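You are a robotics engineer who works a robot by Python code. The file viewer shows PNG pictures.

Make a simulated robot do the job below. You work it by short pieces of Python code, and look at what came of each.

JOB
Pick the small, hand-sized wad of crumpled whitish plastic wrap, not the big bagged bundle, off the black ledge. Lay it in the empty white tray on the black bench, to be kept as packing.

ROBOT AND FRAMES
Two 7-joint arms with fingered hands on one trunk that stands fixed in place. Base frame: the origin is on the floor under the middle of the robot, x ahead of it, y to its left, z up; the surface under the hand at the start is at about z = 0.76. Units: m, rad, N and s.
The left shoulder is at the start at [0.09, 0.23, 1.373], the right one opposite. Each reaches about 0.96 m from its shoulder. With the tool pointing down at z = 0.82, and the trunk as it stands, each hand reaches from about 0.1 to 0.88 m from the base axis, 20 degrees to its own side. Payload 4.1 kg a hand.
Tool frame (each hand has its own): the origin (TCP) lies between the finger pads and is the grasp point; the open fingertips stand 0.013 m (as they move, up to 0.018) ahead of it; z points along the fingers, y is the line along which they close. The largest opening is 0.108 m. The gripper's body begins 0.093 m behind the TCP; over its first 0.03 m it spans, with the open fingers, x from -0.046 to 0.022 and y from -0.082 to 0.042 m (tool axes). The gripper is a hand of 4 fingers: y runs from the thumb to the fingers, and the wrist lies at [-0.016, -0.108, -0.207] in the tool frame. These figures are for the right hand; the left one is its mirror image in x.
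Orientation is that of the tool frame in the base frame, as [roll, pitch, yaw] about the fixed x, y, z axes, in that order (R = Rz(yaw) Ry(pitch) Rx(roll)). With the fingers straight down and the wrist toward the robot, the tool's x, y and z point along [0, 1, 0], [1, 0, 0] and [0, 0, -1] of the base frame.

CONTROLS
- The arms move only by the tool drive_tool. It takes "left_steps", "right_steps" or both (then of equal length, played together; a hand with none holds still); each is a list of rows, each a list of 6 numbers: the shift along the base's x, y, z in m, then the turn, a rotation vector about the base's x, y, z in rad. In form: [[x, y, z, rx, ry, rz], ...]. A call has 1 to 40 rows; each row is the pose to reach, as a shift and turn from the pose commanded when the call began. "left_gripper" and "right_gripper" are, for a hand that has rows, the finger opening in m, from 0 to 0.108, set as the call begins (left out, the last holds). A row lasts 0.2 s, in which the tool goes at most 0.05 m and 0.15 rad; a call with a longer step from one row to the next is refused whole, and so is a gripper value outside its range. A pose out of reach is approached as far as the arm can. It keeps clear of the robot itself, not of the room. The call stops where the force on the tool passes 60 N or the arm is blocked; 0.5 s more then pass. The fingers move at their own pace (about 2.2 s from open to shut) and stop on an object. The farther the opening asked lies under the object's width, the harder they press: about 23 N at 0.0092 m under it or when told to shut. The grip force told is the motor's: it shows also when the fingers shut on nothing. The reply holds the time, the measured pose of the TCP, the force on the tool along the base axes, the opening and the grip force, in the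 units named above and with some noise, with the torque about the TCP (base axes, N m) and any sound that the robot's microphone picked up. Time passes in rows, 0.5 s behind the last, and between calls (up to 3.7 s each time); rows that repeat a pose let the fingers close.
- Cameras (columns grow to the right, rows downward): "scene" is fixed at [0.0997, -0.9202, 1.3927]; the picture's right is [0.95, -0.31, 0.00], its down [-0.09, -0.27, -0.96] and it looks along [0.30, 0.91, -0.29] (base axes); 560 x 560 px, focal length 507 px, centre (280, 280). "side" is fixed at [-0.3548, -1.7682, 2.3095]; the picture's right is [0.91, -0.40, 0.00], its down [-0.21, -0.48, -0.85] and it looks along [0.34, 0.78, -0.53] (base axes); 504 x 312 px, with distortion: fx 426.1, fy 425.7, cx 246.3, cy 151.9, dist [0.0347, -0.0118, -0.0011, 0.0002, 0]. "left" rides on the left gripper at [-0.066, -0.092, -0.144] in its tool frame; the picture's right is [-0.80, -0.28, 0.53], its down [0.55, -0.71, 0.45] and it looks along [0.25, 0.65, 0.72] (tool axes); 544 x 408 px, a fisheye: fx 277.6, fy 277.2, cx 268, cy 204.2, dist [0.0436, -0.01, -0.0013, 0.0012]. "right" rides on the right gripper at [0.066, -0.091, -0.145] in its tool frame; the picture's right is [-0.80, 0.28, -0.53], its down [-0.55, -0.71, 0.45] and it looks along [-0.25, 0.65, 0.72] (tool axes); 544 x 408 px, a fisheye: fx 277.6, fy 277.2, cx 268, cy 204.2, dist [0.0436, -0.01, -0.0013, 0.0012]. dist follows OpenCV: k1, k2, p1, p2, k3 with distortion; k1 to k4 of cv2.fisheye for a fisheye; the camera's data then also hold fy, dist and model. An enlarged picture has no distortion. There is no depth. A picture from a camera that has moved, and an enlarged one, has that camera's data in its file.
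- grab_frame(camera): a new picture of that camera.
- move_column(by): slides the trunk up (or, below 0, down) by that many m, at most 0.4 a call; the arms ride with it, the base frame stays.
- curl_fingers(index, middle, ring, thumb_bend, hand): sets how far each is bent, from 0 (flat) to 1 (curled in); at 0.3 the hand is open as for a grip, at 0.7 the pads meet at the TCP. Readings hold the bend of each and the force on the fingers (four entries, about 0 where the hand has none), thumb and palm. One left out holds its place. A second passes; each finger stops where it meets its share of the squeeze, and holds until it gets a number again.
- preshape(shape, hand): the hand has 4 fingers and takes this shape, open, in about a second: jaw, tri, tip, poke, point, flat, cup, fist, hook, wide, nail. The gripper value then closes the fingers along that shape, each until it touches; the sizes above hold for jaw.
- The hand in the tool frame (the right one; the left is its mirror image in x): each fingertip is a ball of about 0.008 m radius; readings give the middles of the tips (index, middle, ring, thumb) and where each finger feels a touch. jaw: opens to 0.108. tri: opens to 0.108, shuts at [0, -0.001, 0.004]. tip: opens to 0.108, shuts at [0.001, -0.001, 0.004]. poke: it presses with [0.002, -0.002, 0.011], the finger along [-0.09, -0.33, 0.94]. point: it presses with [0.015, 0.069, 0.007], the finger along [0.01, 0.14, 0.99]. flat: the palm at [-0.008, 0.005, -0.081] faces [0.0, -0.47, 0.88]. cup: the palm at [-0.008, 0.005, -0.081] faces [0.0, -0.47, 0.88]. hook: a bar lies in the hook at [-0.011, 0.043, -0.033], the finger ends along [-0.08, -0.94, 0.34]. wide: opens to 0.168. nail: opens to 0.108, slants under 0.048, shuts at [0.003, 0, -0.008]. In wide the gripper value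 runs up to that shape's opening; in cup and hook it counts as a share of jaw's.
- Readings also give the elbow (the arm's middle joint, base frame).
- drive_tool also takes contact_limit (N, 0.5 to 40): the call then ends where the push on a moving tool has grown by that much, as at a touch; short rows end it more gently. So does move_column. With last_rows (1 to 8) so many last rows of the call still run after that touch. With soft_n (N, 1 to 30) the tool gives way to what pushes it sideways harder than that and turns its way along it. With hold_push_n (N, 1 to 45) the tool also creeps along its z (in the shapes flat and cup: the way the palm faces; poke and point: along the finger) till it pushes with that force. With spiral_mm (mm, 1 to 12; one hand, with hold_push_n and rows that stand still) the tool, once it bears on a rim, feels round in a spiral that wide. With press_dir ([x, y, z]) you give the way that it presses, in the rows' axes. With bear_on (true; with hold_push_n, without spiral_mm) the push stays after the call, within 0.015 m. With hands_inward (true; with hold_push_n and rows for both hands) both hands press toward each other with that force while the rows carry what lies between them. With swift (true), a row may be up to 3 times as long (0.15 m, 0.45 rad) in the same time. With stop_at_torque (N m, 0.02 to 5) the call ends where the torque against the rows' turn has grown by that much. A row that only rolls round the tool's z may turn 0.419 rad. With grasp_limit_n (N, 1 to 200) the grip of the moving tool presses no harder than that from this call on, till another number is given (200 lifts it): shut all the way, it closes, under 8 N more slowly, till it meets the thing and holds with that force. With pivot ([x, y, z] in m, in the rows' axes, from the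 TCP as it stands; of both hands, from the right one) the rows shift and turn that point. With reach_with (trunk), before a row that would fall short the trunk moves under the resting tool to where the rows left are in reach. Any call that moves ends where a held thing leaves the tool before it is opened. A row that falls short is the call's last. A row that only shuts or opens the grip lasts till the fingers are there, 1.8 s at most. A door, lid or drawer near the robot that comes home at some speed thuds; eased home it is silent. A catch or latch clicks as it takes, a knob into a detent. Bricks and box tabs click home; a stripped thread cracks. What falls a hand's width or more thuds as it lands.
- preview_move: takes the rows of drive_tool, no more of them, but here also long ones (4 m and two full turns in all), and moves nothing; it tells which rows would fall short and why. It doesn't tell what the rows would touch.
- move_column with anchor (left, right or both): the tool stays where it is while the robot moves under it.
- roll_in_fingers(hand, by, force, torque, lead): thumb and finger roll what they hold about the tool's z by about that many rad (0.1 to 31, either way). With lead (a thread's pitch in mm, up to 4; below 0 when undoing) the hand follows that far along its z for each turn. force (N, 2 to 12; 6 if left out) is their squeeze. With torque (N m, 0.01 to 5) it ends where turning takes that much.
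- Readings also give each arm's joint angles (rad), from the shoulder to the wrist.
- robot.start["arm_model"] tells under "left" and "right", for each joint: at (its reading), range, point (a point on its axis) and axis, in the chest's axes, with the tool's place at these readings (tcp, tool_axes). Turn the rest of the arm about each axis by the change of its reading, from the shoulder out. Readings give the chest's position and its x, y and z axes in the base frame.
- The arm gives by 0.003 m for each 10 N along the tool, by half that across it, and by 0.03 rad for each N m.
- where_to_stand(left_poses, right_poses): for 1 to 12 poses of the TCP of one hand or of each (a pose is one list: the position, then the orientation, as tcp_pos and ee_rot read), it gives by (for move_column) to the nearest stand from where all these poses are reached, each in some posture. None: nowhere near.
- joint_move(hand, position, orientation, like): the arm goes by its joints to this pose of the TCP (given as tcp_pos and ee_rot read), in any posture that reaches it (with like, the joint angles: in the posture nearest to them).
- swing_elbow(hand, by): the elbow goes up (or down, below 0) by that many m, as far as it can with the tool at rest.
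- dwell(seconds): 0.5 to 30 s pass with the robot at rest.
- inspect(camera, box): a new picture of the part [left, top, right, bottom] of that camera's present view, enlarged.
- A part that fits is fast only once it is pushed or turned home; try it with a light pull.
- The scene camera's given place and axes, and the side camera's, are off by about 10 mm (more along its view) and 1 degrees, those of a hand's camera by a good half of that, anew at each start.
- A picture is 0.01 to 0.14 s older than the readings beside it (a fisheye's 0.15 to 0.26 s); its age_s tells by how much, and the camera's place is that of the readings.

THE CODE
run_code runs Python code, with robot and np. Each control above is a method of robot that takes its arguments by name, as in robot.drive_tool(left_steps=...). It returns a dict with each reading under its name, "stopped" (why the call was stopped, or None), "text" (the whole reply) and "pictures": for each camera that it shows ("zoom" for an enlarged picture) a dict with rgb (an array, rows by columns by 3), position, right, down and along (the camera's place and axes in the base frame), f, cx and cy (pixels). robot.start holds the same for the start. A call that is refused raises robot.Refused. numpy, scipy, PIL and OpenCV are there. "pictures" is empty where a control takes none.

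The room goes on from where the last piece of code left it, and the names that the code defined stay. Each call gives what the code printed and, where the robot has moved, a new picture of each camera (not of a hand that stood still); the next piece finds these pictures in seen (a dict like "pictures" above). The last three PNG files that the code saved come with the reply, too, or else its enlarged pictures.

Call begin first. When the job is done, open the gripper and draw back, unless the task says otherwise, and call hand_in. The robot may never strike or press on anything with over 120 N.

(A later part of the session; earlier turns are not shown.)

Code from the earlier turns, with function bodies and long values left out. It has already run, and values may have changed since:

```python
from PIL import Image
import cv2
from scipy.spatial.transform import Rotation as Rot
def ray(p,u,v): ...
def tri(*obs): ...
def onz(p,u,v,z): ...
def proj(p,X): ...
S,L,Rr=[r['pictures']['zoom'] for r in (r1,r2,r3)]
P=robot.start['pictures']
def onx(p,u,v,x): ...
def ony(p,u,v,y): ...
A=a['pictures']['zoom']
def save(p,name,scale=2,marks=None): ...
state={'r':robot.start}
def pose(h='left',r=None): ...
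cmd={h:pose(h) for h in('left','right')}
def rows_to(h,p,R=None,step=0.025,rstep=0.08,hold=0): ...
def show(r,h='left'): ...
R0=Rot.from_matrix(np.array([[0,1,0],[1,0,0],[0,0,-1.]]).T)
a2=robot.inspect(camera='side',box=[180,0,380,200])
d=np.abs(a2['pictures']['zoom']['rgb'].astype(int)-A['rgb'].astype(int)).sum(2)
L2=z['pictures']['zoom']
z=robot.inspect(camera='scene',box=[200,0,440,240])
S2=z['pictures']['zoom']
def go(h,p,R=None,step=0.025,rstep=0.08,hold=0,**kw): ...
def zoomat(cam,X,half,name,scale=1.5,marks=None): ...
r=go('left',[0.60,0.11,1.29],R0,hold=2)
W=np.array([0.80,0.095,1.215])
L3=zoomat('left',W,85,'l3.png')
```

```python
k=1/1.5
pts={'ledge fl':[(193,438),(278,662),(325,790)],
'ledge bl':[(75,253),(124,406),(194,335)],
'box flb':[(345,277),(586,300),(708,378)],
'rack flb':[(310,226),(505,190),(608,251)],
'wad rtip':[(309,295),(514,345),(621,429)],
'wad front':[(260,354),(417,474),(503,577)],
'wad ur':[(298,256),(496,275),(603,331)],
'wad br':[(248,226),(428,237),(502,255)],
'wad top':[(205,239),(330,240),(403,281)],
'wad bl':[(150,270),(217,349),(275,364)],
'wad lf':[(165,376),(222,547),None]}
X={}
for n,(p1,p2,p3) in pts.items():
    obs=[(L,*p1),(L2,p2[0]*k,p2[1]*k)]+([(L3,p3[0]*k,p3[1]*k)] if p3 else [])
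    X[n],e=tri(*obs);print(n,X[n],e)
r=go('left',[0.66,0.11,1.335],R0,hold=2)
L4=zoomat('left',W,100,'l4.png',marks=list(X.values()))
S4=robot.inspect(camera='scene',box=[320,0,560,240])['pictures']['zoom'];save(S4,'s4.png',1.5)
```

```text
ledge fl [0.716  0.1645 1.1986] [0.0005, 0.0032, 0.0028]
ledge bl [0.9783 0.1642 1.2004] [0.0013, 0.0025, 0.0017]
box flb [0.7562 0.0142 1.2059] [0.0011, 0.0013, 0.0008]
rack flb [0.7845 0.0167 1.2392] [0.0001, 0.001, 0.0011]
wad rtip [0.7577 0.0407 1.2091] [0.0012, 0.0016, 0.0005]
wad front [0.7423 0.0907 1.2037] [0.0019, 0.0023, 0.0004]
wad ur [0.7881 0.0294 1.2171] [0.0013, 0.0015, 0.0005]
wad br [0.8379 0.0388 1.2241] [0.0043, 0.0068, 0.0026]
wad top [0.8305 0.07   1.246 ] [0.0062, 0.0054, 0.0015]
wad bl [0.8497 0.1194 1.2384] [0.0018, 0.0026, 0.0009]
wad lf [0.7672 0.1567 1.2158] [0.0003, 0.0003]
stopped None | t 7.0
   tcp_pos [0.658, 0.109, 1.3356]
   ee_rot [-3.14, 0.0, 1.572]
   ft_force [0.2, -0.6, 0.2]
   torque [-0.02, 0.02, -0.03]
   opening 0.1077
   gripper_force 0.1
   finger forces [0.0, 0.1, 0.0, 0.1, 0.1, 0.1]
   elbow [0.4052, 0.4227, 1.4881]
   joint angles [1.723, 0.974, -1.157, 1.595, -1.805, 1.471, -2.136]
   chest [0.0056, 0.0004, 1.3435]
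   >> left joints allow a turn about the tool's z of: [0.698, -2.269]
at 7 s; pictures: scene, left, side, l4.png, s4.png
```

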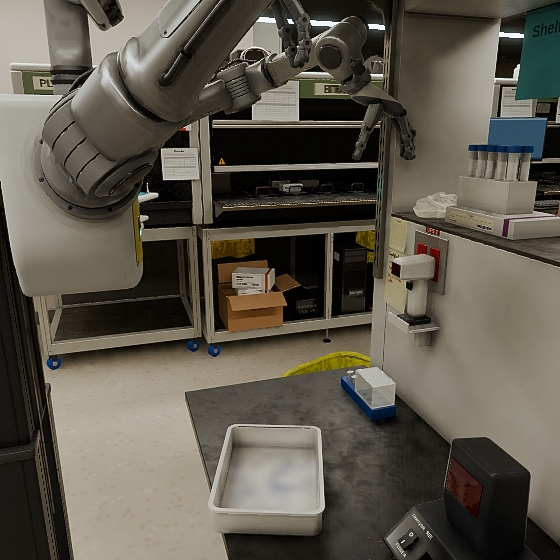

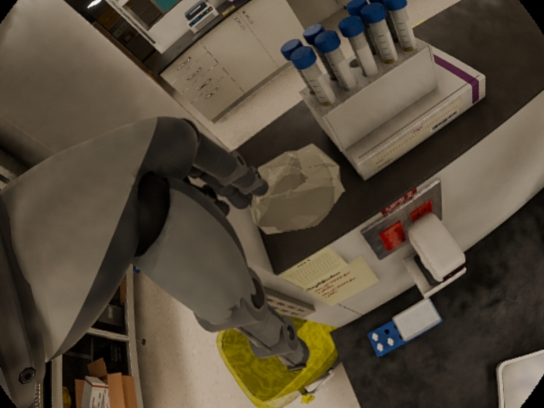

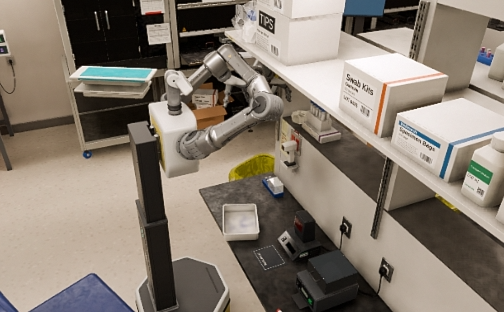

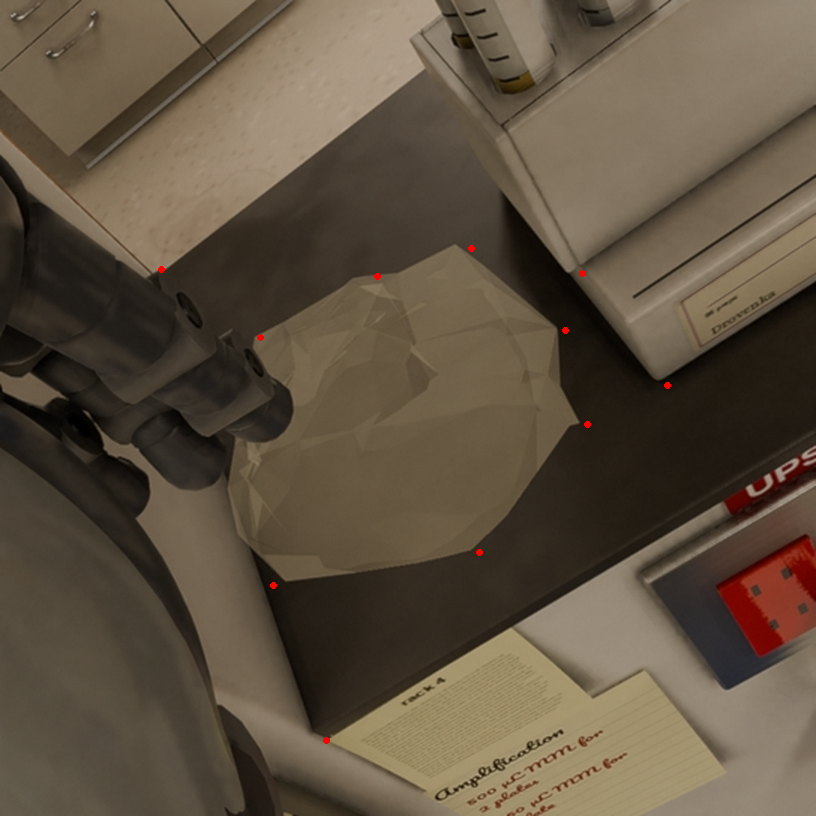

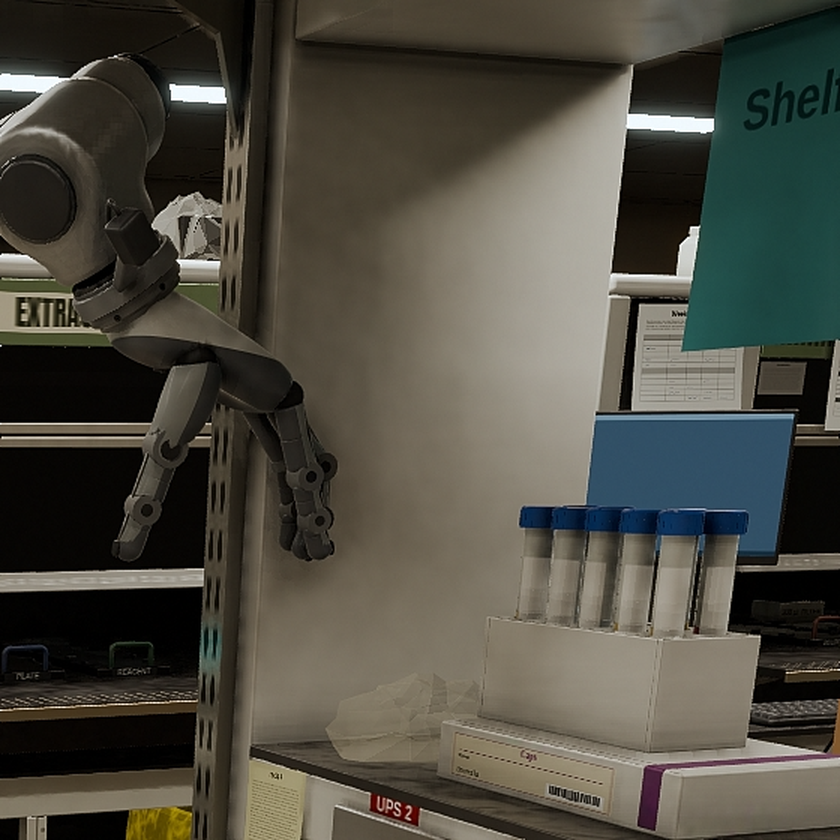

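```python
r=go('left',[0.52,0.13,1.28],R0)
r=go('left',[0.42,0.34,1.27],R0,hold=1)
r=go('right',[0.33,-0.13,1.40],R0,hold=1)
```

```text
stopped None | t 8.7
   tcp_pos [0.5177, 0.1267, 1.2814]
   ee_rot [3.139, 0.004, 1.57]
   ft_force [0.6, 0.4, 0.2]
   torque [0.02, 0.01, -0.02]
   opening 0.1077
   gripper_force 0.1
   finger forces [0.0, 0.0, 0.0, 0.0, 0.0, 0.1]
   elbow [0.3696, 0.4732, 1.487]
   joint angles [1.669, 1.138, -1.127, 2.126, -1.803, 1.538, -1.775]
   chest [0.0036, 0.0005, 1.3437]
   >> left joints allow a turn about the tool's z of: [0.873, -5.411]
stopped None | t 11.8
   tcp_pos [0.4188, 0.3389, 1.2719]
   ee_rot [-3.139, 0.005, 1.571]
   ft_force [-0.2, 0.4, -0.5]
   torque [0.01, -0.01, 0.0]
   opening 0.1077
   gripper_force 0.0
   finger forces [0.0, 0.0, 0.0, 0.0, 0.0, 0.1]
   elbow [0.0832, 0.5975, 1.4863]
   joint angles [1.421, 1.979, -1.098, 2.344, -1.559, 1.121, -2.314]
   chest [0.002, 0.0003, 1.3429]
   >> left joints allow a turn about the tool's z of: [0.349, -5.585]
stopped None | t 13.8
   tcp_pos [0.3292, -0.1297, 1.4023]
   ee_rot [-3.141, 0.001, 1.571]
   ft_force [0.6, 0.5, 0.9]
   torque [-0.02, -0.01, 0.04]
   opening 0.1078
   gripper_force 0.0
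   finger forces [0.0, 0.0, 0.1, 0.1, 0.0, 0.1]
   elbow [0.2939, -0.4701, 1.5929]
   joint angles [2.098, 1.241, -1.004, 2.342, -1.269, 1.714, -1.52]
   chest [0.0038, 0.0019, 1.3433]
   >> right joints allow a turn about the tool's z of: [4.887, -1.571]
at 14 s; pictures: scene, right, left, side
```

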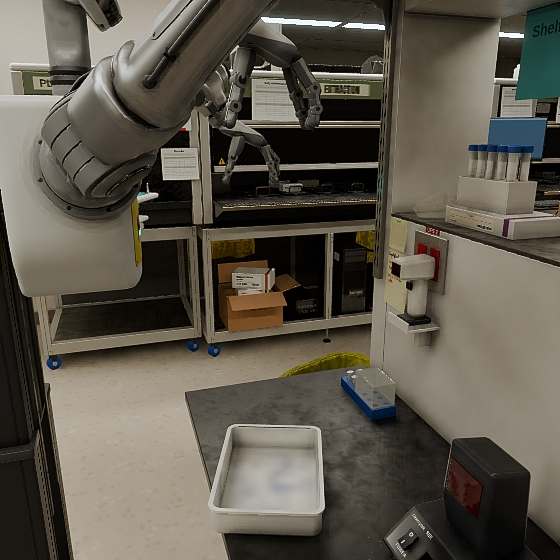

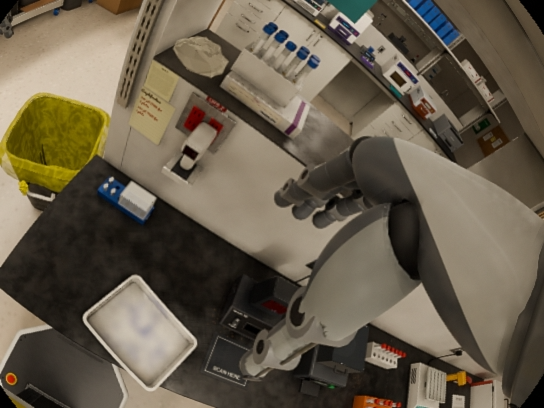

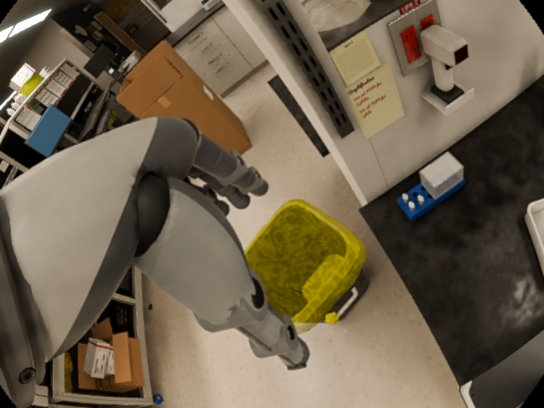

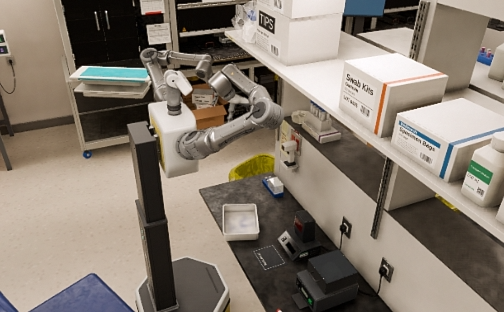

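```python
r=go('right',[0.37,-0.13,1.30],R0,hold=1)
r=robot.swing_elbow(hand='right',by=-0.14);state['r']=r;show(r,'right');print([l for l in r['text'].split('\n') if not l.startswith(('left_','right_'))])
```

```text
stopped None | t 15.5
   tcp_pos [0.3679, -0.1316, 1.3]
   ee_rot [-3.139, 0.001, 1.571]
   ft_force [1.0, 0.2, 0.0]
   torque [-0.01, 0.0, -0.02]
   opening 0.1078
   gripper_force 0.0
   finger forces [0.1, 0.0, 0.0, 0.0, 0.0, 0.0]
   elbow [0.3343, -0.4694, 1.5472]
   joint angles [1.908, 1.192, -1.121, 2.484, -1.545, 1.609, -1.408]
   chest [0.0041, 0.0021, 1.3436]
   >> right joints allow a turn about the tool's z of: [5.236, -1.047]
stopped None | t 16.6
   tcp_pos [0.3684, -0.1313, 1.3001]
   ee_rot [-3.139, -0.001, 1.571]
   ft_force [0.1, -0.1, 0.0]
   torque [0.02, 0.03, -0.02]
   opening 0.1078
   gripper_force 0.0
   finger forces [0.1, 0.0, 0.1, 0.0, 0.0, 0.0]
   elbow [0.4063, -0.4383, 1.4472]
   joint angles [1.553, 0.97, -0.653, 2.468, -1.583, 2.002, -1.408]
   chest [0.0036, 0.0008, 1.3413]
['time_s: 16.6', 'right hand out of reach, approached as far as the arm can: row 1', 'trunk travel left (down, up): [-0.85, 0.09]', 'chest position: [0.0036, 0.0008, 1.3413]', 'chest axes: [[1.0, -0.0002, -0.0033], [0.0002, 1.0, -0.0011], [0.0033, 0.0011, 1.0]]']
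at 17 s; pictures: scene, right, side
```

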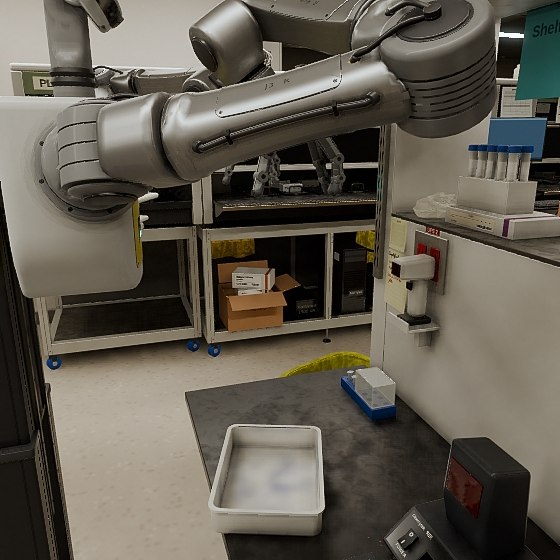

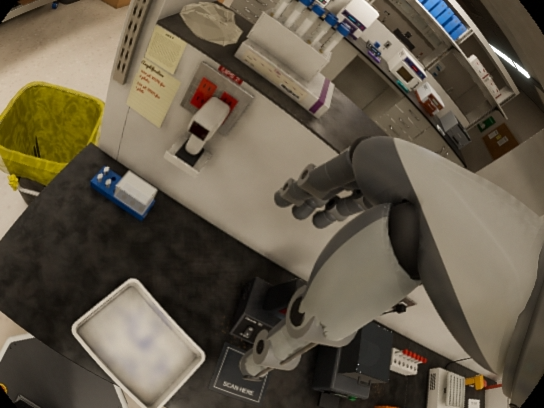

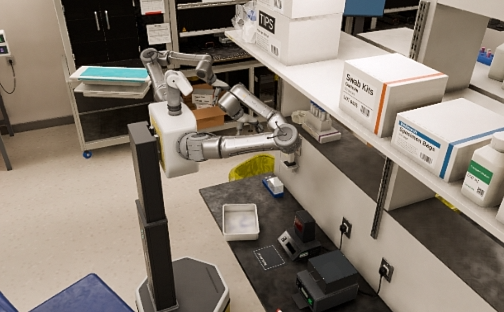

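```python
def ori(yaw,tilt,roll=0):
    return Rot.from_euler('z',yaw,degrees=True)*Rot.from_euler('y',-tilt,degrees=True)*Rot.from_euler('x',roll,degrees=True)*R0
print(ori(10,10).as_matrix())
r=go('right',[0.56,-0.08,1.31],ori(10,10),hold=2)
R2=zoomat('right',W,70,'r2.png',marks=list(X.values()))
```

```text
[[-0.1736  0.9698  0.171 ]
 [ 0.9848  0.171   0.0302]
 [-0.      0.1736 -0.9848]]
stopped None | t 18.8
   tcp_pos [0.5598, -0.0803, 1.3096]
   ee_rot [2.97, 0.0, 1.743]
   ft_force [-0.1, 0.4, 0.4]
   torque [0.02, -0.04, -0.02]
   opening 0.1078
   gripper_force 0.0
   finger forces [0.1, 0.0, 0.1, 0.1, 0.1, 0.0]
   elbow [0.3994, -0.4524, 1.4432]
   joint angles [1.536, 1.005, -0.906, 2.068, -1.995, 1.557, -1.958]
   chest [0.0042, 0.0011, 1.3451]
   >> right joints allow a turn about the tool's z of: [5.585, -0.698]
at 19 s; pictures: scene, right, side, r2.png
```

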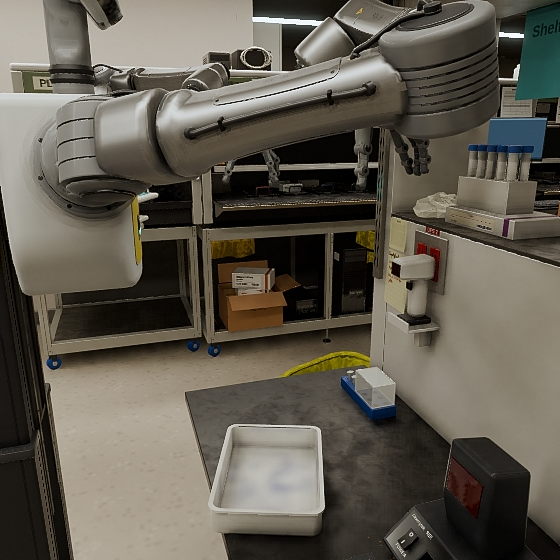

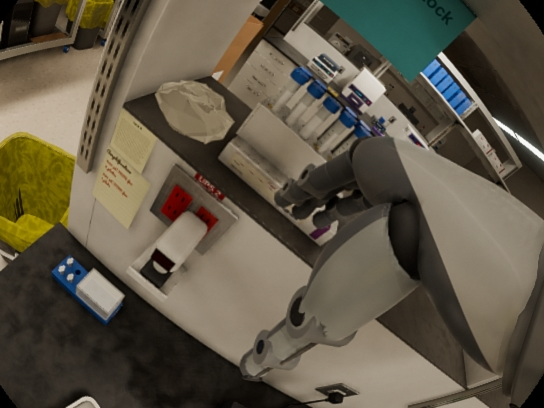

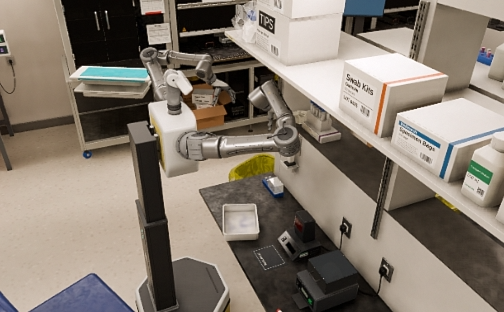

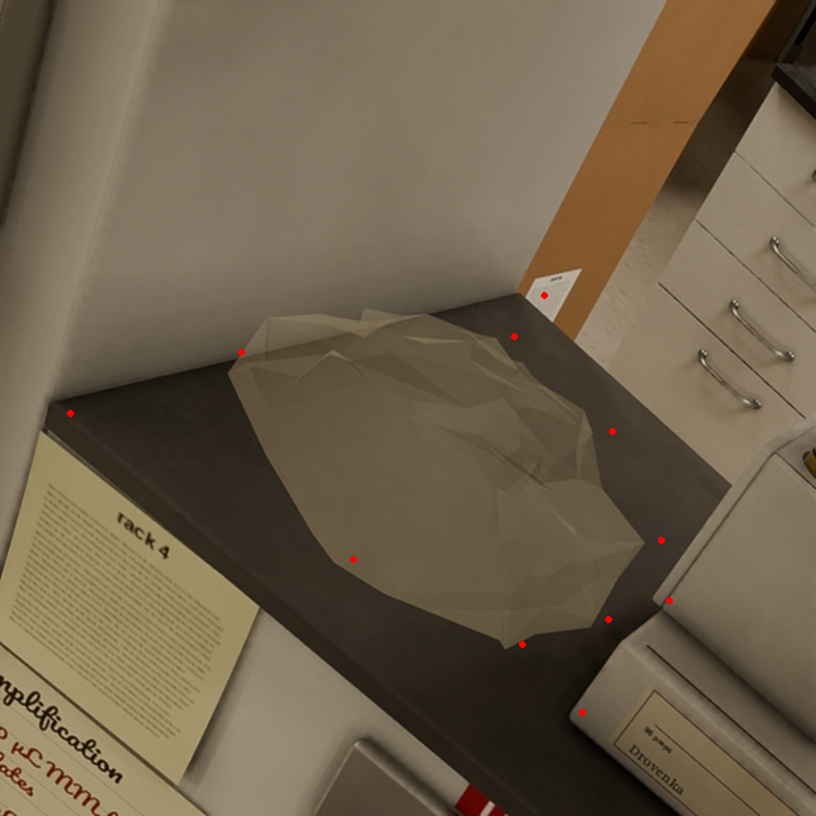

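```python
r=go('right',[0.60,0.06,1.315],ori(8,10),hold=1)
r=robot.preshape(shape='wide',hand='right');state['r']=r;show(r,'right');print(r['right_fingertips'],r['right_bend'])
R3=zoomat('right',W,90,'r3.png',marks=list(X.values()))
```

```text
stopped None | t 20.8
   tcp_pos [0.5985, 0.0621, 1.316]
   ee_rot [2.968, 0.001, 1.71]
   ft_force [0.1, 0.1, -0.7]
   torque [-0.02, -0.03, 0.0]
   opening 0.1078
   gripper_force 0.1
   finger forces [0.0, 0.1, 0.1, 0.1, 0.0, 0.0]
   elbow [0.4584, -0.3079, 1.4579]
   joint angles [1.695, 0.627, -1.016, 1.747, -2.112, 1.618, -1.876]
   chest [0.005, 0.0017, 1.3459]
   >> right joints allow a turn about the tool's z of: [5.76, -0.873]
stopped None | t 21.7
   tcp_pos [0.6005, 0.061, 1.3168]
   ee_rot [2.968, 0.001, 1.71]
   ft_force [0.5, -0.2, 0.2]
   torque [-0.02, 0.01, -0.01]
   opening 0.1563
   gripper_force 0.0
   finger forces [0.1, 0.0, 0.0, 0.1, 0.0, 0.1]
   elbow [0.4584, -0.3079, 1.4579]
   joint angles [1.695, 0.627, -1.016, 1.747, -2.112, 1.618, -1.876]
   chest [0.0042, 0.003, 1.3458]
[[0.0084, 0.0913, -0.0192], [-0.0098, 0.0896, -0.0159], [-0.028, 0.0876, -0.0191], [-0.01, -0.0878, -0.0124]] [0.12, 0.15, 0.13, 0.0]
at 22 s; pictures: scene, right, side, r3.png
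```

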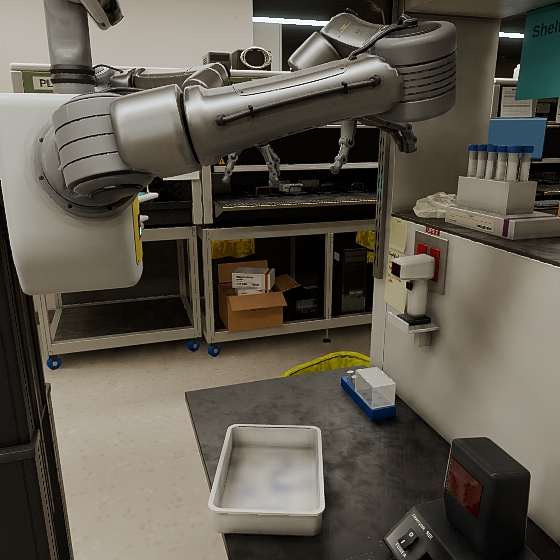

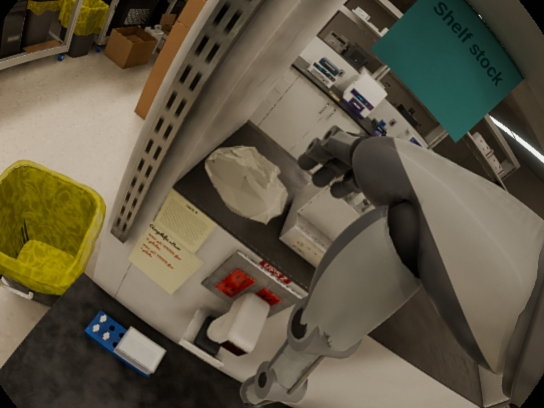

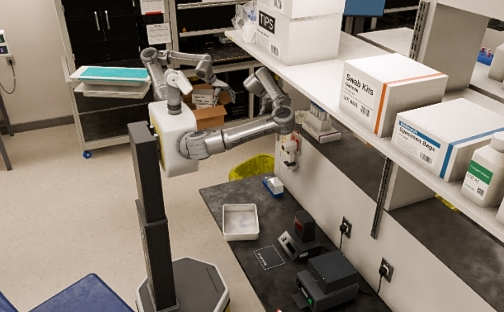

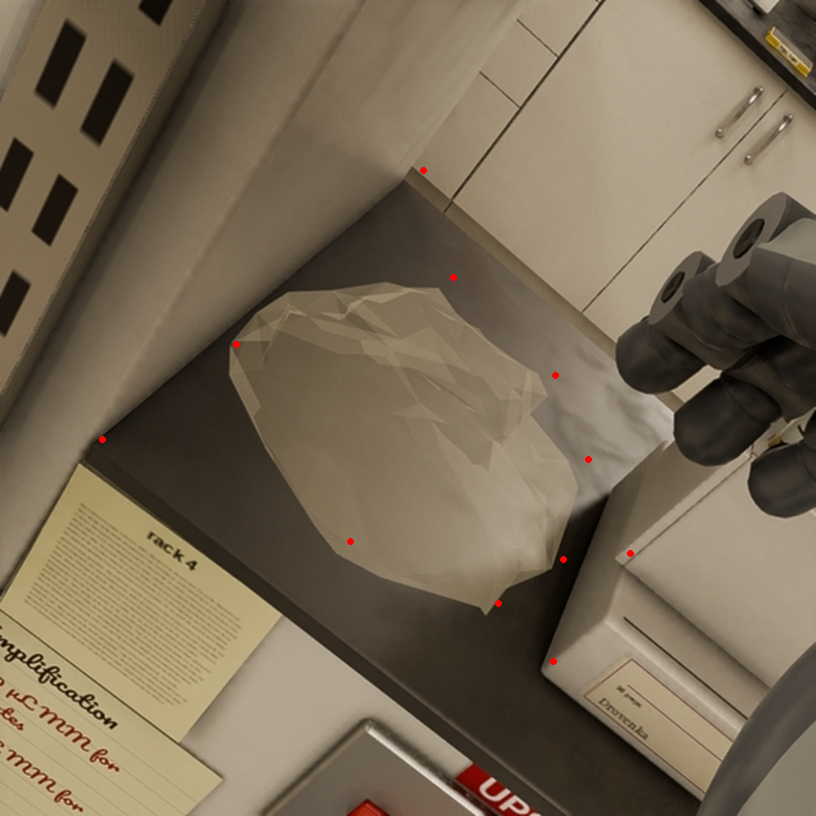

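```python
from scipy.optimize import least_squares
names=['ledge fl','ledge bl','box flb','rack flb','wad rtip','wad front','wad ur','wad br']
V={'L':(L,'l',1,[(193,438),(75,253),(345,277),None,(309,295),(260,354),(298,256),(248,226)]),
'L2':(L2,'l',k,[(274,655),(124,406),(586,300),(499,190),(514,345),(417,474),(496,275),(428,237)]),
'L3':(L3,'l',k,[(322,782),(194,335),(708,378),(606,252),(621,429),(503,577),(603,331),(502,255)]),
'L4':(L4,'l',k,[(313,731),(152,275),(659,379),(570,272),(578,423),(474,549),(557,329),(456,245)]),
'Rr':(Rr,'r',1,[(104,243),(238,151),(276,325),None,(252,304),(200,284),(279,293),(293,257)]),
'R2':(R2,'r',k,[(48,403),(518,292),(570,718),(654,601),(505,648),(333,560),(594,626),(644,543)]),
'R3':(R3,'r',k,[(84,447),(405,177),(541,671),(615,558),(485,614),(335,552),(553,567),(578,480)]),
'S':(S,'s',1,[(89,260),None,(238,285),None,None,None,None,None])}
def corr(p,e):
    M=np.stack([p['right'],p['down'],p['along']],1)
    M2=M@Rot.from_rotvec(e[:3]).as_matrix()
    q=dict(p);q['position']=p['position']+M@e[3:];q['right'],q['down'],q['along']=M2.T
    return q
def res(x):
    E={'l':x[0:6],'r':x[6:12],'s':x[12:18]};Pn=x[18:].reshape(-1,3);out=[]
    for n,(p,c,s,obs) in V.items():
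        q=corr(p,E[c])
        for i,o in enumerate(obs):
            if o is None: continue
            out+=list((proj(q,Pn[i])[0]-np.array(o)*s)/p['f']/0.004)
    for c,sc in (('l',.6),('r',.6),('s',1)):
        out+=list(E[c][:3]/(0.012*sc))+list(E[c][3:]/(0.007*sc))
    return np.array(out)
x0=np.r_[np.zeros(18),np.array([X[n] for n in names]).ravel()]
sol=least_squares(res,x0,loss='soft_l1');x=sol.x
E={'l':x[0:6],'r':x[6:12],'s':x[12:18]};print(E,np.sqrt((sol.fun**2).mean()))
XB=dict(zip(names,x[18:].reshape(-1,3)))
for n in names: print(n,XB[n])
sil={'L':[(140,337),(150,270),(205,239),(248,226),(298,256),(309,295),(260,354),(165,376),(152,364)],
'L2':[(190,487),(200,390),(217,349),(310,257),(330,240),(428,237),(460,247),(496,275),(514,345),(464,420),(417,474),(330,520),(222,547)],
'L4':[(228,488),(232,440),(255,340),(350,278),(456,245),(557,329),(578,423),(474,549),(420,563),(286,580),(238,535)],
'Rr':[(152,215),(162,194),(210,186),(236,190),(270,222),(293,257),(279,293),(252,304),(200,284)],
'R2':[(228,374),(266,317),(364,309),(427,314),(495,338),(585,412),(644,543),(594,626),(505,648),(385,594),(333,560)],
'R3':[(229,373),(231,345),(285,292),(385,282),(438,288),(537,372),(578,480),(553,567),(485,614),(385,580),(335,552),(260,440)],
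'S':[(148,247),(160,225),(220,203),(275,208),(330,230),(330,275),(215,278),(163,272)]}
g=np.stack(np.meshgrid(np.arange(.72,.92,.002),np.arange(.0,.18,.002),np.arange(1.198,1.28,.002),indexing='ij'),-1)
G=g.reshape(-1,3);ok=np.ones(len(G),bool)
for n,poly in sil.items():
    p,c,s,_=V[n];q=corr(p,E[c]);uv=proj(q,G)
    m=np.zeros((700,700),np.uint8);cv2.fillPoly(m,[np.round(np.array(poly)*s).astype(np.int32)],1);m=cv2.dilate(m,np.ones((5,5),np.uint8))
    ui=np.clip(np.round(uv).astype(int),0,699);ok&=m[ui[:,1],ui[:,0]]>0
H=G[ok];print(H.min(0),H.max(0),H.mean(0))
for y in (0.06,0.08,0.10,0.12,0.14):
    s_=H[abs(H[:,1]-y)<0.001]
    print('y',y,[(round(z,3),round(s_[abs(s_[:,2]-z)<.001][:,0].min(),3),round(s_[abs(s_[:,2]-z)<.001][:,0].max(),3)) for z in np.arange(1.2,1.27,.01) if (abs(s_[:,2]-z)<.001).any()])
print('rail',tri((corr(seen['right'],E['r']),110,233),(corr(P['right'],E['r']),117,122),(corr(P['left'],E['l']),334,230)))
```

```text
{'l': array([-0.0043,  0.0019, -0.0146, -0.0001,  0.0004, -0.0036]), 'r': array([ 0.0081,  0.0138, -0.0026, -0.0008, -0.0011,  0.0028]), 's': array([ 0.0036, -0.0146, -0.0035, -0.0029, -0.0015,  0.0007])} 0.7153894230047143
ledge fl [0.7146 0.1652 1.2021]
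ledge bl [0.969  0.1675 1.2044]
box flb [0.7581 0.0144 1.2065]
rack flb [0.786  0.0191 1.2407]
wad rtip [0.7566 0.0418 1.2115]
wad front [0.741  0.0911 1.2054]
wad ur [0.7881 0.0304 1.2187]
wad br [0.8363 0.0412 1.2275]
[0.72  0.03  1.198] [0.896 0.162 1.262] [0.8017 0.0929 1.2227]
y 0.06 [(np.float64(1.2), np.float64(0.772), np.float64(0.88)), (np.float64(1.21), np.float64(0.75), np.float64(0.87)), (np.float64(1.22), np.float64(0.744), np.float64(0.858)), (np.float64(1.23), np.float64(0.736), np.float64(0.846)), (np.float64(1.24), np.float64(0.73), np.float64(0.834)), (np.float64(1.25), np.float64(0.722), np.float64(0.808)), (np.float64(1.26), np.float64(0.754), np.float64(0.77))]
y 0.08 [(np.float64(1.2), np.float64(0.756), np.float64(0.89)), (np.float64(1.21), np.float64(0.742), np.float64(0.878)), (np.float64(1.22), np.float64(0.734), np.float64(0.868)), (np.float64(1.23), np.float64(0.728), np.float64(0.856)), (np.float64(1.24), np.float64(0.724), np.float64(0.844)), (np.float64(1.25), np.float64(0.74), np.float64(0.83)), (np.float64(1.26), np.float64(0.776), np.float64(0.796))]
y 0.1 [(np.float64(1.2), np.float64(0.752), np.float64(0.892)), (np.float64(1.21), np.float64(0.742), np.float64(0.882)), (np.float64(1.22), np.float64(0.736), np.float64(0.87)), (np.float64(1.23), np.float64(0.732), np.float64(0.858)), (np.float64(1.24), np.float64(0.738), np.float64(0.846)), (np.float64(1.25), np.float64(0.762), np.float64(0.826))]
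y 0.12 [(np.float64(1.2), np.float64(0.762), np.float64(0.894)), (np.float64(1.21), np.float64(0.752), np.float64(0.882)), (np.float64(1.22), np.float64(0.744), np.float64(0.87)), (np.float64(1.23), np.float64(0.746), np.float64(0.858)), (np.float64(1.24), np.float64(0.754), np.float64(0.848)), (np.float64(1.25), np.float64(0.786), np.float64(0.822))]
y 0.14 [(np.float64(1.2), np.float64(0.778), np.float64(0.868)), (np.float64(1.21), np.float64(0.762), np.float64(0.856)), (np.float64(1.22), np.float64(0.756), np.float64(0.846)), (np.float64(1.23), np.float64(0.762), np.float64(0.834)), (np.float64(1.24), np.float64(0.776), np.float64(0.816))]
rail (array([0.6893, 0.2113, 1.0609]), [0.0031, 0.0012, 0.0022])
at 22 s; pictures: none, as the robot has not moved
```

```python
Rg=ori(12,6)
r=go('right',[0.68,0.08,1.295],Rg,right_gripper=0.165)
r=go('right',[0.802,0.096,1.29],Rg,step=0.01,hold=2,contact_limit=6)
print(r['right_fingertips'])
def tips(r,h='right'):
    p,R=pose(h,r);return p+R.apply(np.array(r[h+'_fingertips']))
print(tips(r))
f=robot.grab_frame(camera='right')['pictures']['right']
T=tips(r);T2=T.copy();T2[:,2]=1.21
save(corr(f,E['r']),'r4.png',2,marks=list(XB.values())+list(T)+list(T2))
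S5=robot.inspect(camera='scene',box=[340,60,540,260])['pictures']['zoom'];save(S5,'s5.png',1.5)
```

```text
stopped None | t 23.3
   tcp_pos [0.6786, 0.0796, 1.2965]
   ee_rot [3.039, -0.001, 1.783]
   ft_force [-0.2, 0.1, 0.4]
   torque [0.01, -0.01, 0.05]
   opening 0.166
   gripper_force 0.0
   finger forces [0.0, 0.0, 0.0, 0.0, 0.0, 0.1]
   elbow [0.4647, -0.2855, 1.4345]
   joint angles [1.662, 0.552, -1.038, 1.426, -2.084, 1.435, -2.154]
   chest [0.0044, 0.0028, 1.3458]
   >> right joints allow a turn about the tool's z of: [1.745, -0.524]
stopped None | t 29.5
   tcp_pos [0.7998, 0.0948, 1.2921]
   ee_rot [3.038, -0.001, 1.783]
   ft_force [-1.1, 0.9, 0.0]
   torque [-0.03, 0.02, 0.02]
   opening 0.166
   gripper_force 0.0
   finger forces [0.0, 0.1, 0.0, 0.1, 0.1, 0.0]
   elbow [0.4699, -0.2105, 1.4255]
   joint angles [1.689, 0.358, -1.016, 0.836, -2.079, 1.225, -2.513]
   chest [0.0045, 0.0032, 1.3457]
   >> right joints allow a turn about the tool's z of: [0.873, -0.349]
[[0.0088, 0.0902, -0.0181], [-0.0093, 0.0897, -0.017], [-0.0285, 0.0907, -0.0221], [-0.0102, -0.0898, -0.0161]]
[[0.8838 0.1219 1.3194]
 [0.8873 0.1041 1.3183]
 [0.8918 0.0854 1.3234]
 [0.713  0.0657 1.2988]]
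at 30 s; pictures: scene, right, side, r4.png, s5.png
```

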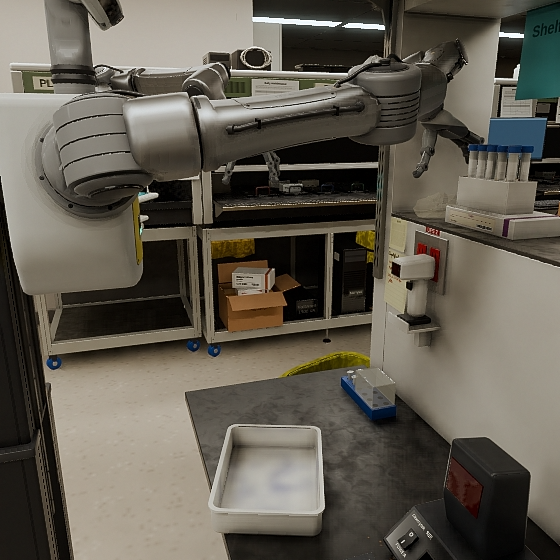

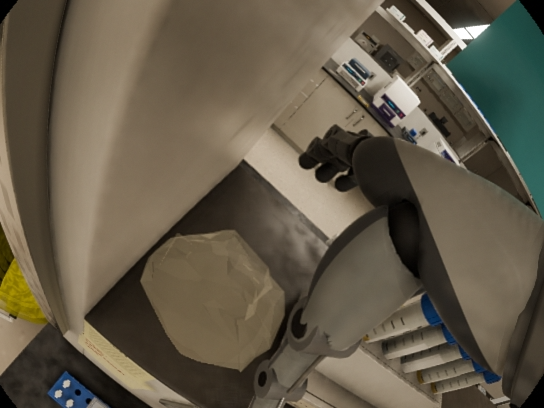

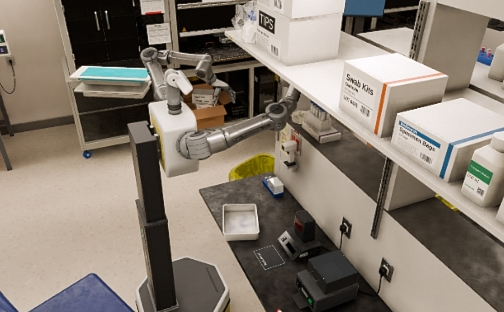

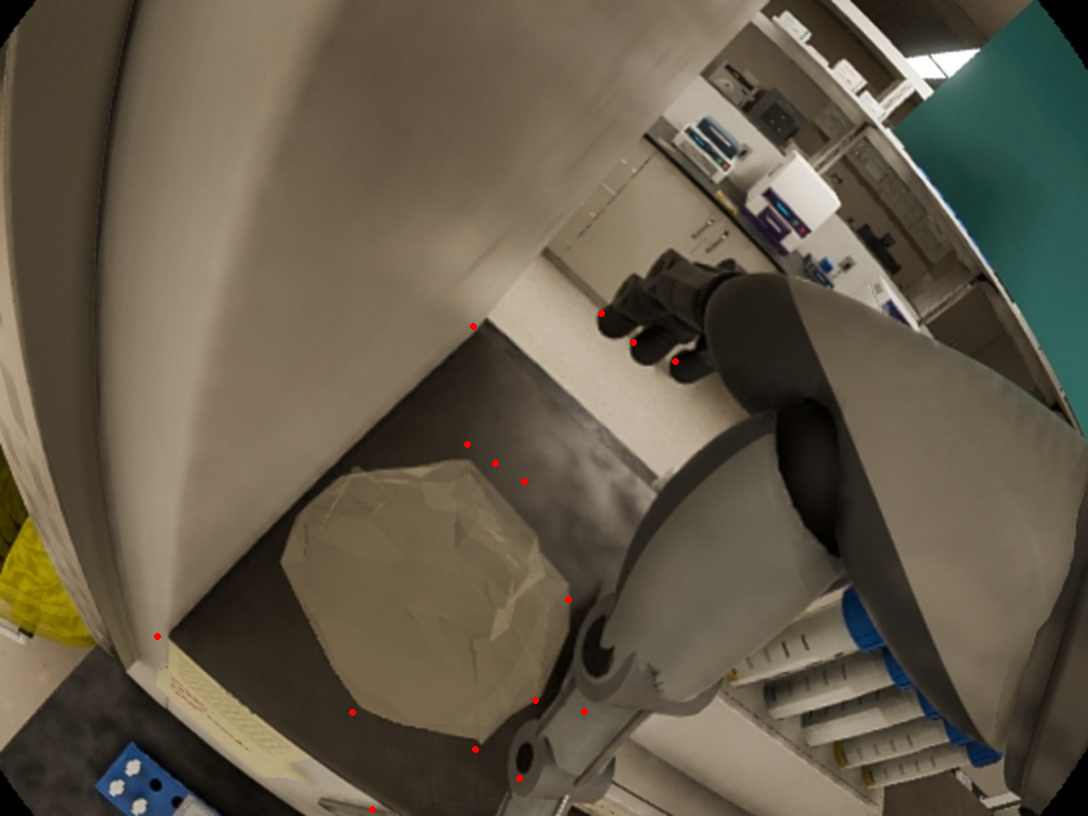

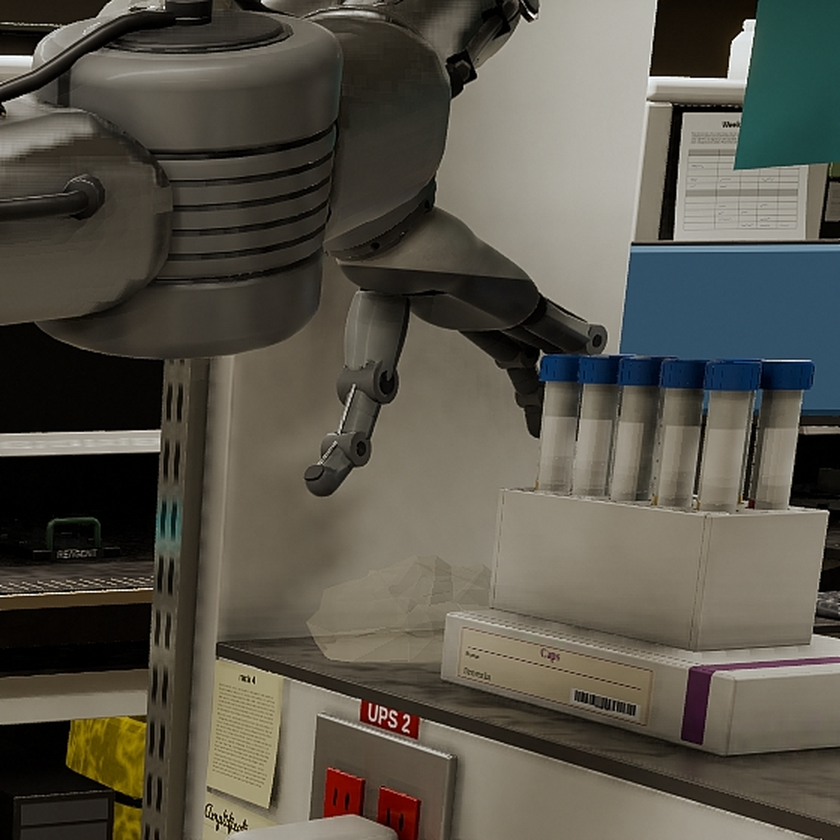

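```python
r=go('right',[0.803,0.099,1.226],Rg,step=0.006,hold=2,contact_limit=4)
print(tips(r))
r=go('right',cmd['right'][0],Rg,hold=4,right_gripper=0.14,grasp_limit_n=6)
print(tips(r),r['right_fingertips'])
S6=robot.inspect(camera='scene',box=[380,130,500,250])['pictures']['zoom'];save(S6,'s6.png',1.5)
```

```text
stopped None | t 32.6
   tcp_pos [0.8014, 0.0991, 1.226]
   ee_rot [3.038, -0.001, 1.783]
   ft_force [-0.2, -0.7, 1.2]
   torque [-0.01, -0.01, 0.0]
   opening 0.166
   gripper_force 0.1
   finger forces [0.1, 0.0, 0.1, 0.0, 0.0, 0.1]
   elbow [0.4738, -0.2121, 1.3917]
   joint angles [1.611, 0.34, -1.068, 0.876, -2.124, 1.154, -2.449]
   chest [0.0046, 0.0032, 1.3457]
   >> right joints allow a turn about the tool's z of: [0.873, -0.349]
[[0.8854 0.1262 1.2533]
 [0.8889 0.1084 1.2522]
 [0.8934 0.0897 1.2573]
 [0.7146 0.07   1.2327]]
stopped None | t 34.6
   tcp_pos [0.8014, 0.0989, 1.226]
   ee_rot [3.038, -0.001, 1.783]
   ft_force [-0.2, -0.4, 0.5]
   torque [0.0, 0.0, 0.01]
   opening 0.1388
   gripper_force 0.1
   finger forces [0.1, 0.0, 0.0, 0.1, 0.0, 0.0]
   elbow [0.4738, -0.2121, 1.3917]
   joint angles [1.611, 0.34, -1.068, 0.876, -2.124, 1.154, -2.449]
   chest [0.0046, 0.0032, 1.3457]
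   >> right joints allow a turn about the tool's z of: [0.873, -0.349]
[[0.8735 0.1232 1.2401]
 [0.8784 0.1059 1.2401]
 [0.883  0.0876 1.2444]
 [0.7277 0.0734 1.2229]] [[0.0086, 0.0767, -0.0062], [-0.0094, 0.0778, -0.0061], [-0.0282, 0.0789, -0.0103], [-0.0094, -0.0773, -0.0049]]
at 35 s; pictures: scene, right, side, s6.png
```

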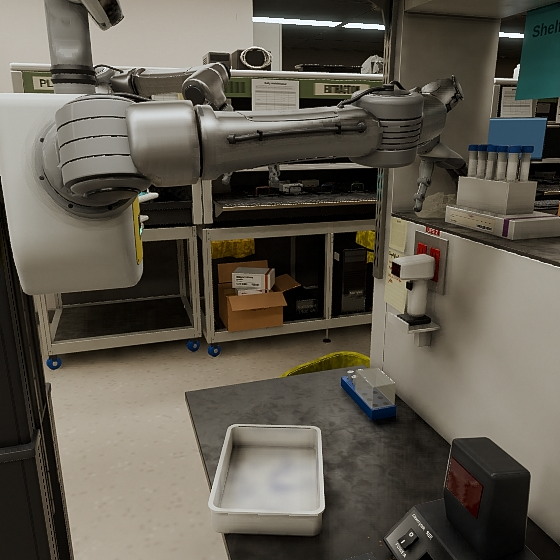

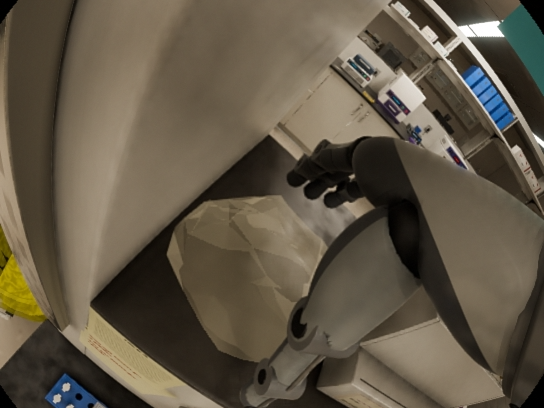

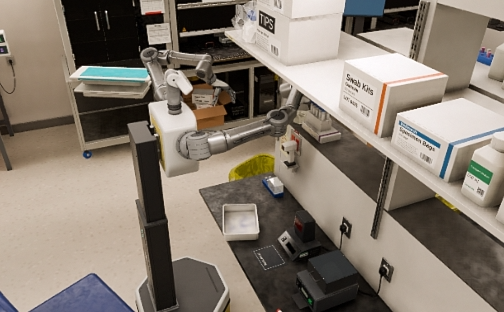

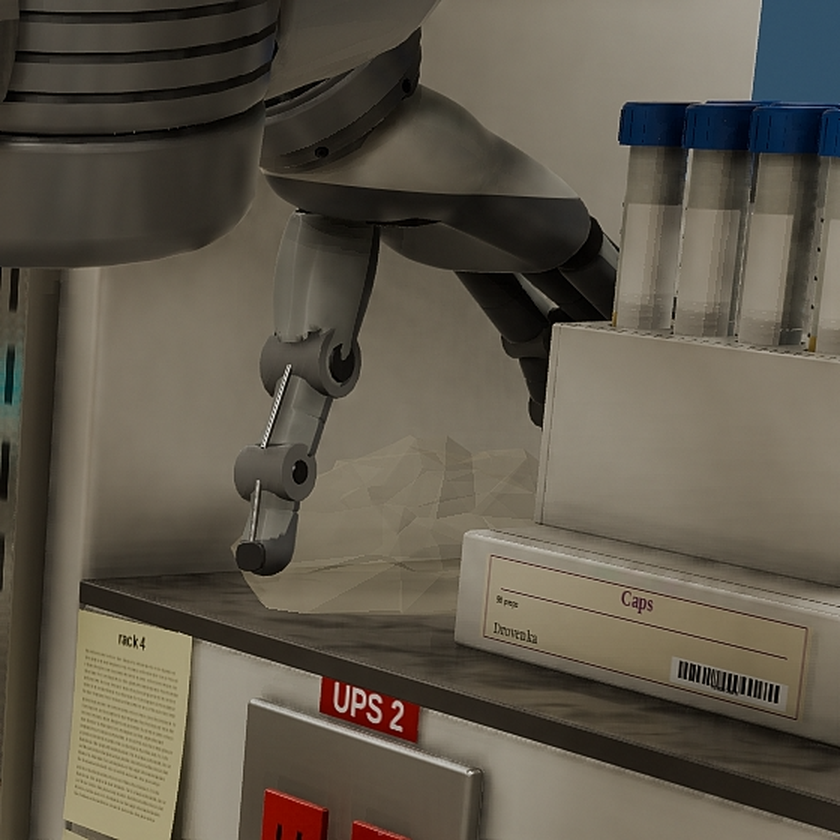

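```python
Rg=ori(12,4)
r=go('right',[0.800,0.099,1.220],Rg,step=0.002,rstep=0.01,hold=2,contact_limit=3)
print(tips(r))
if not r['stopped']:
    r=go('right',cmd['right'][0],Rg,hold=14,right_gripper=0.0,grasp_limit_n=6)
    print(tips(r),r['right_fingertips'],r['right_bend'])
    print(r['text'])
S6=robot.inspect(camera='scene',box=[380,130,500,250])['pictures']['zoom'];save(S6,'s6.png',1.5)
```

```text
stopped None | t 35.9
   tcp_pos [0.7991, 0.0986, 1.2204]
   ee_rot [3.067, -0.001, 1.783]
   ft_force [0.0, -0.2, 0.4]
   torque [0.05, 0.0, -0.02]
   opening 0.1386
   gripper_force 0.0
   finger forces [0.1, 0.0, 0.0, 0.0, 0.1, 0.0]
   elbow [0.4724, -0.2094, 1.3924]
   joint angles [1.609, 0.33, -1.065, 0.855, -2.103, 1.168, -2.47]
   chest [0.0046, 0.0032, 1.3457]
   >> right joints allow a turn about the tool's z of: [0.873, -0.349]
[[0.8716 0.123  1.2323]
 [0.8765 0.1056 1.2323]
 [0.8812 0.0874 1.2365]
 [0.7272 0.0738 1.2199]]
stopped None | t 40.6
   tcp_pos [0.7991, 0.0986, 1.2204]
   ee_rot [3.067, -0.001, 1.783]
   ft_force [-0.3, -0.4, 0.7]
   torque [-0.03, 0.01, 0.0]
   opening 0.0798
   gripper_force 0.1
   finger forces [0.1, 0.0, 0.0, 0.0, 0.0, 0.0]
   elbow [0.4724, -0.2094, 1.3924]
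   joint angles [1.609, 0.33, -1.065, 0.853, -2.103, 1.168, -2.47]
   chest [0.0046, 0.0032, 1.3457]
   >> right joints allow a turn about the tool's z of: [0.873, -0.349]
[[0.8551 0.1189 1.2206]
 [0.8345 0.0957 1.2176]
 [0.8318 0.078  1.2208]
 [0.751  0.0819 1.2143]] [[0.008, 0.0589, 0.0042], [-0.0103, 0.0337, 0.0053], [-0.027, 0.0276, 0.0016], [-0.0062, -0.0509, 0.0023]] [0.31, 0.51, 0.55, 0.4]
time_s: 40.6
left_tcp_pos: [0.4201, 0.3391, 1.2717]
left_ee_rot: [-3.139, 0.005, 1.571]
left_ft_force: [0.2, -1.1, 0.2]
left_mean force: [-0.1, 0.0, -0.17]
left_torque: [0.0, -0.03, 0.01]
left_opening: 0.1077
left_gripper_force: 0.0
left_shape: jaw
left_bend: [0.3, 0.3, 0.3, 0.3]
left_finger forces: [0.1, 0.0, 0.1, 0.0, 0.1, 0.1]
left_fingertips: [[-0.0098, 0.0611, 0.0041], [0.0098, 0.0618, 0.0042], [0.0289, 0.0618, -0.0002], [0.0073, -0.0608, 0.0019]]
left_joint angles: [1.417, 1.979, -1.1, 2.354, -1.567, 1.117, -2.304]
left_elbow: [0.0816, 0.5982, 1.4895]
right_tcp_pos: [0.7991, 0.0986, 1.2204]
right_ee_rot: [3.067, -0.001, 1.783]
right_ft_force: [-0.3, -0.4, 0.7]
right_mean force: [0.19, -0.04, 0.14]
right_torque: [-0.03, 0.01, 0.0]
right_opening: 0.0798
right_gripper_force: 0.1
right_shape: wide
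right_bend: [0.31, 0.51, 0.55, 0.4]
right_finger forces: [0.1, 0.0, 0.0, 0.0, 0.0, 0.0]
right_fingertips: [[0.008, 0.0589, 0.0042], [-0.0103, 0.0337, 0.0053], [-0.027, 0.0276, 0.0016], [-0.0062, -0.0509, 0.0023]]
right_joint angles: [1.609, 0.33, -1.065, 0.853, -2.103, 1.168, -2.47]
right_elbow: [0.4724, -0.2094, 1.3924]
right joints allow a turn about the tool's z of: [0.873, -0.349]
trunk travel left (down, up): [-0.85, 0.09]
chest position: [0.0046, 0.0032, 1.3457]
chest axes: [[1.0, 0.0, -0.0039], [0.0, 1.0, -0.002], [0.0039, 0.002, 1.0]]
at 41 s; pictures: scene, right, side, s6.png
```

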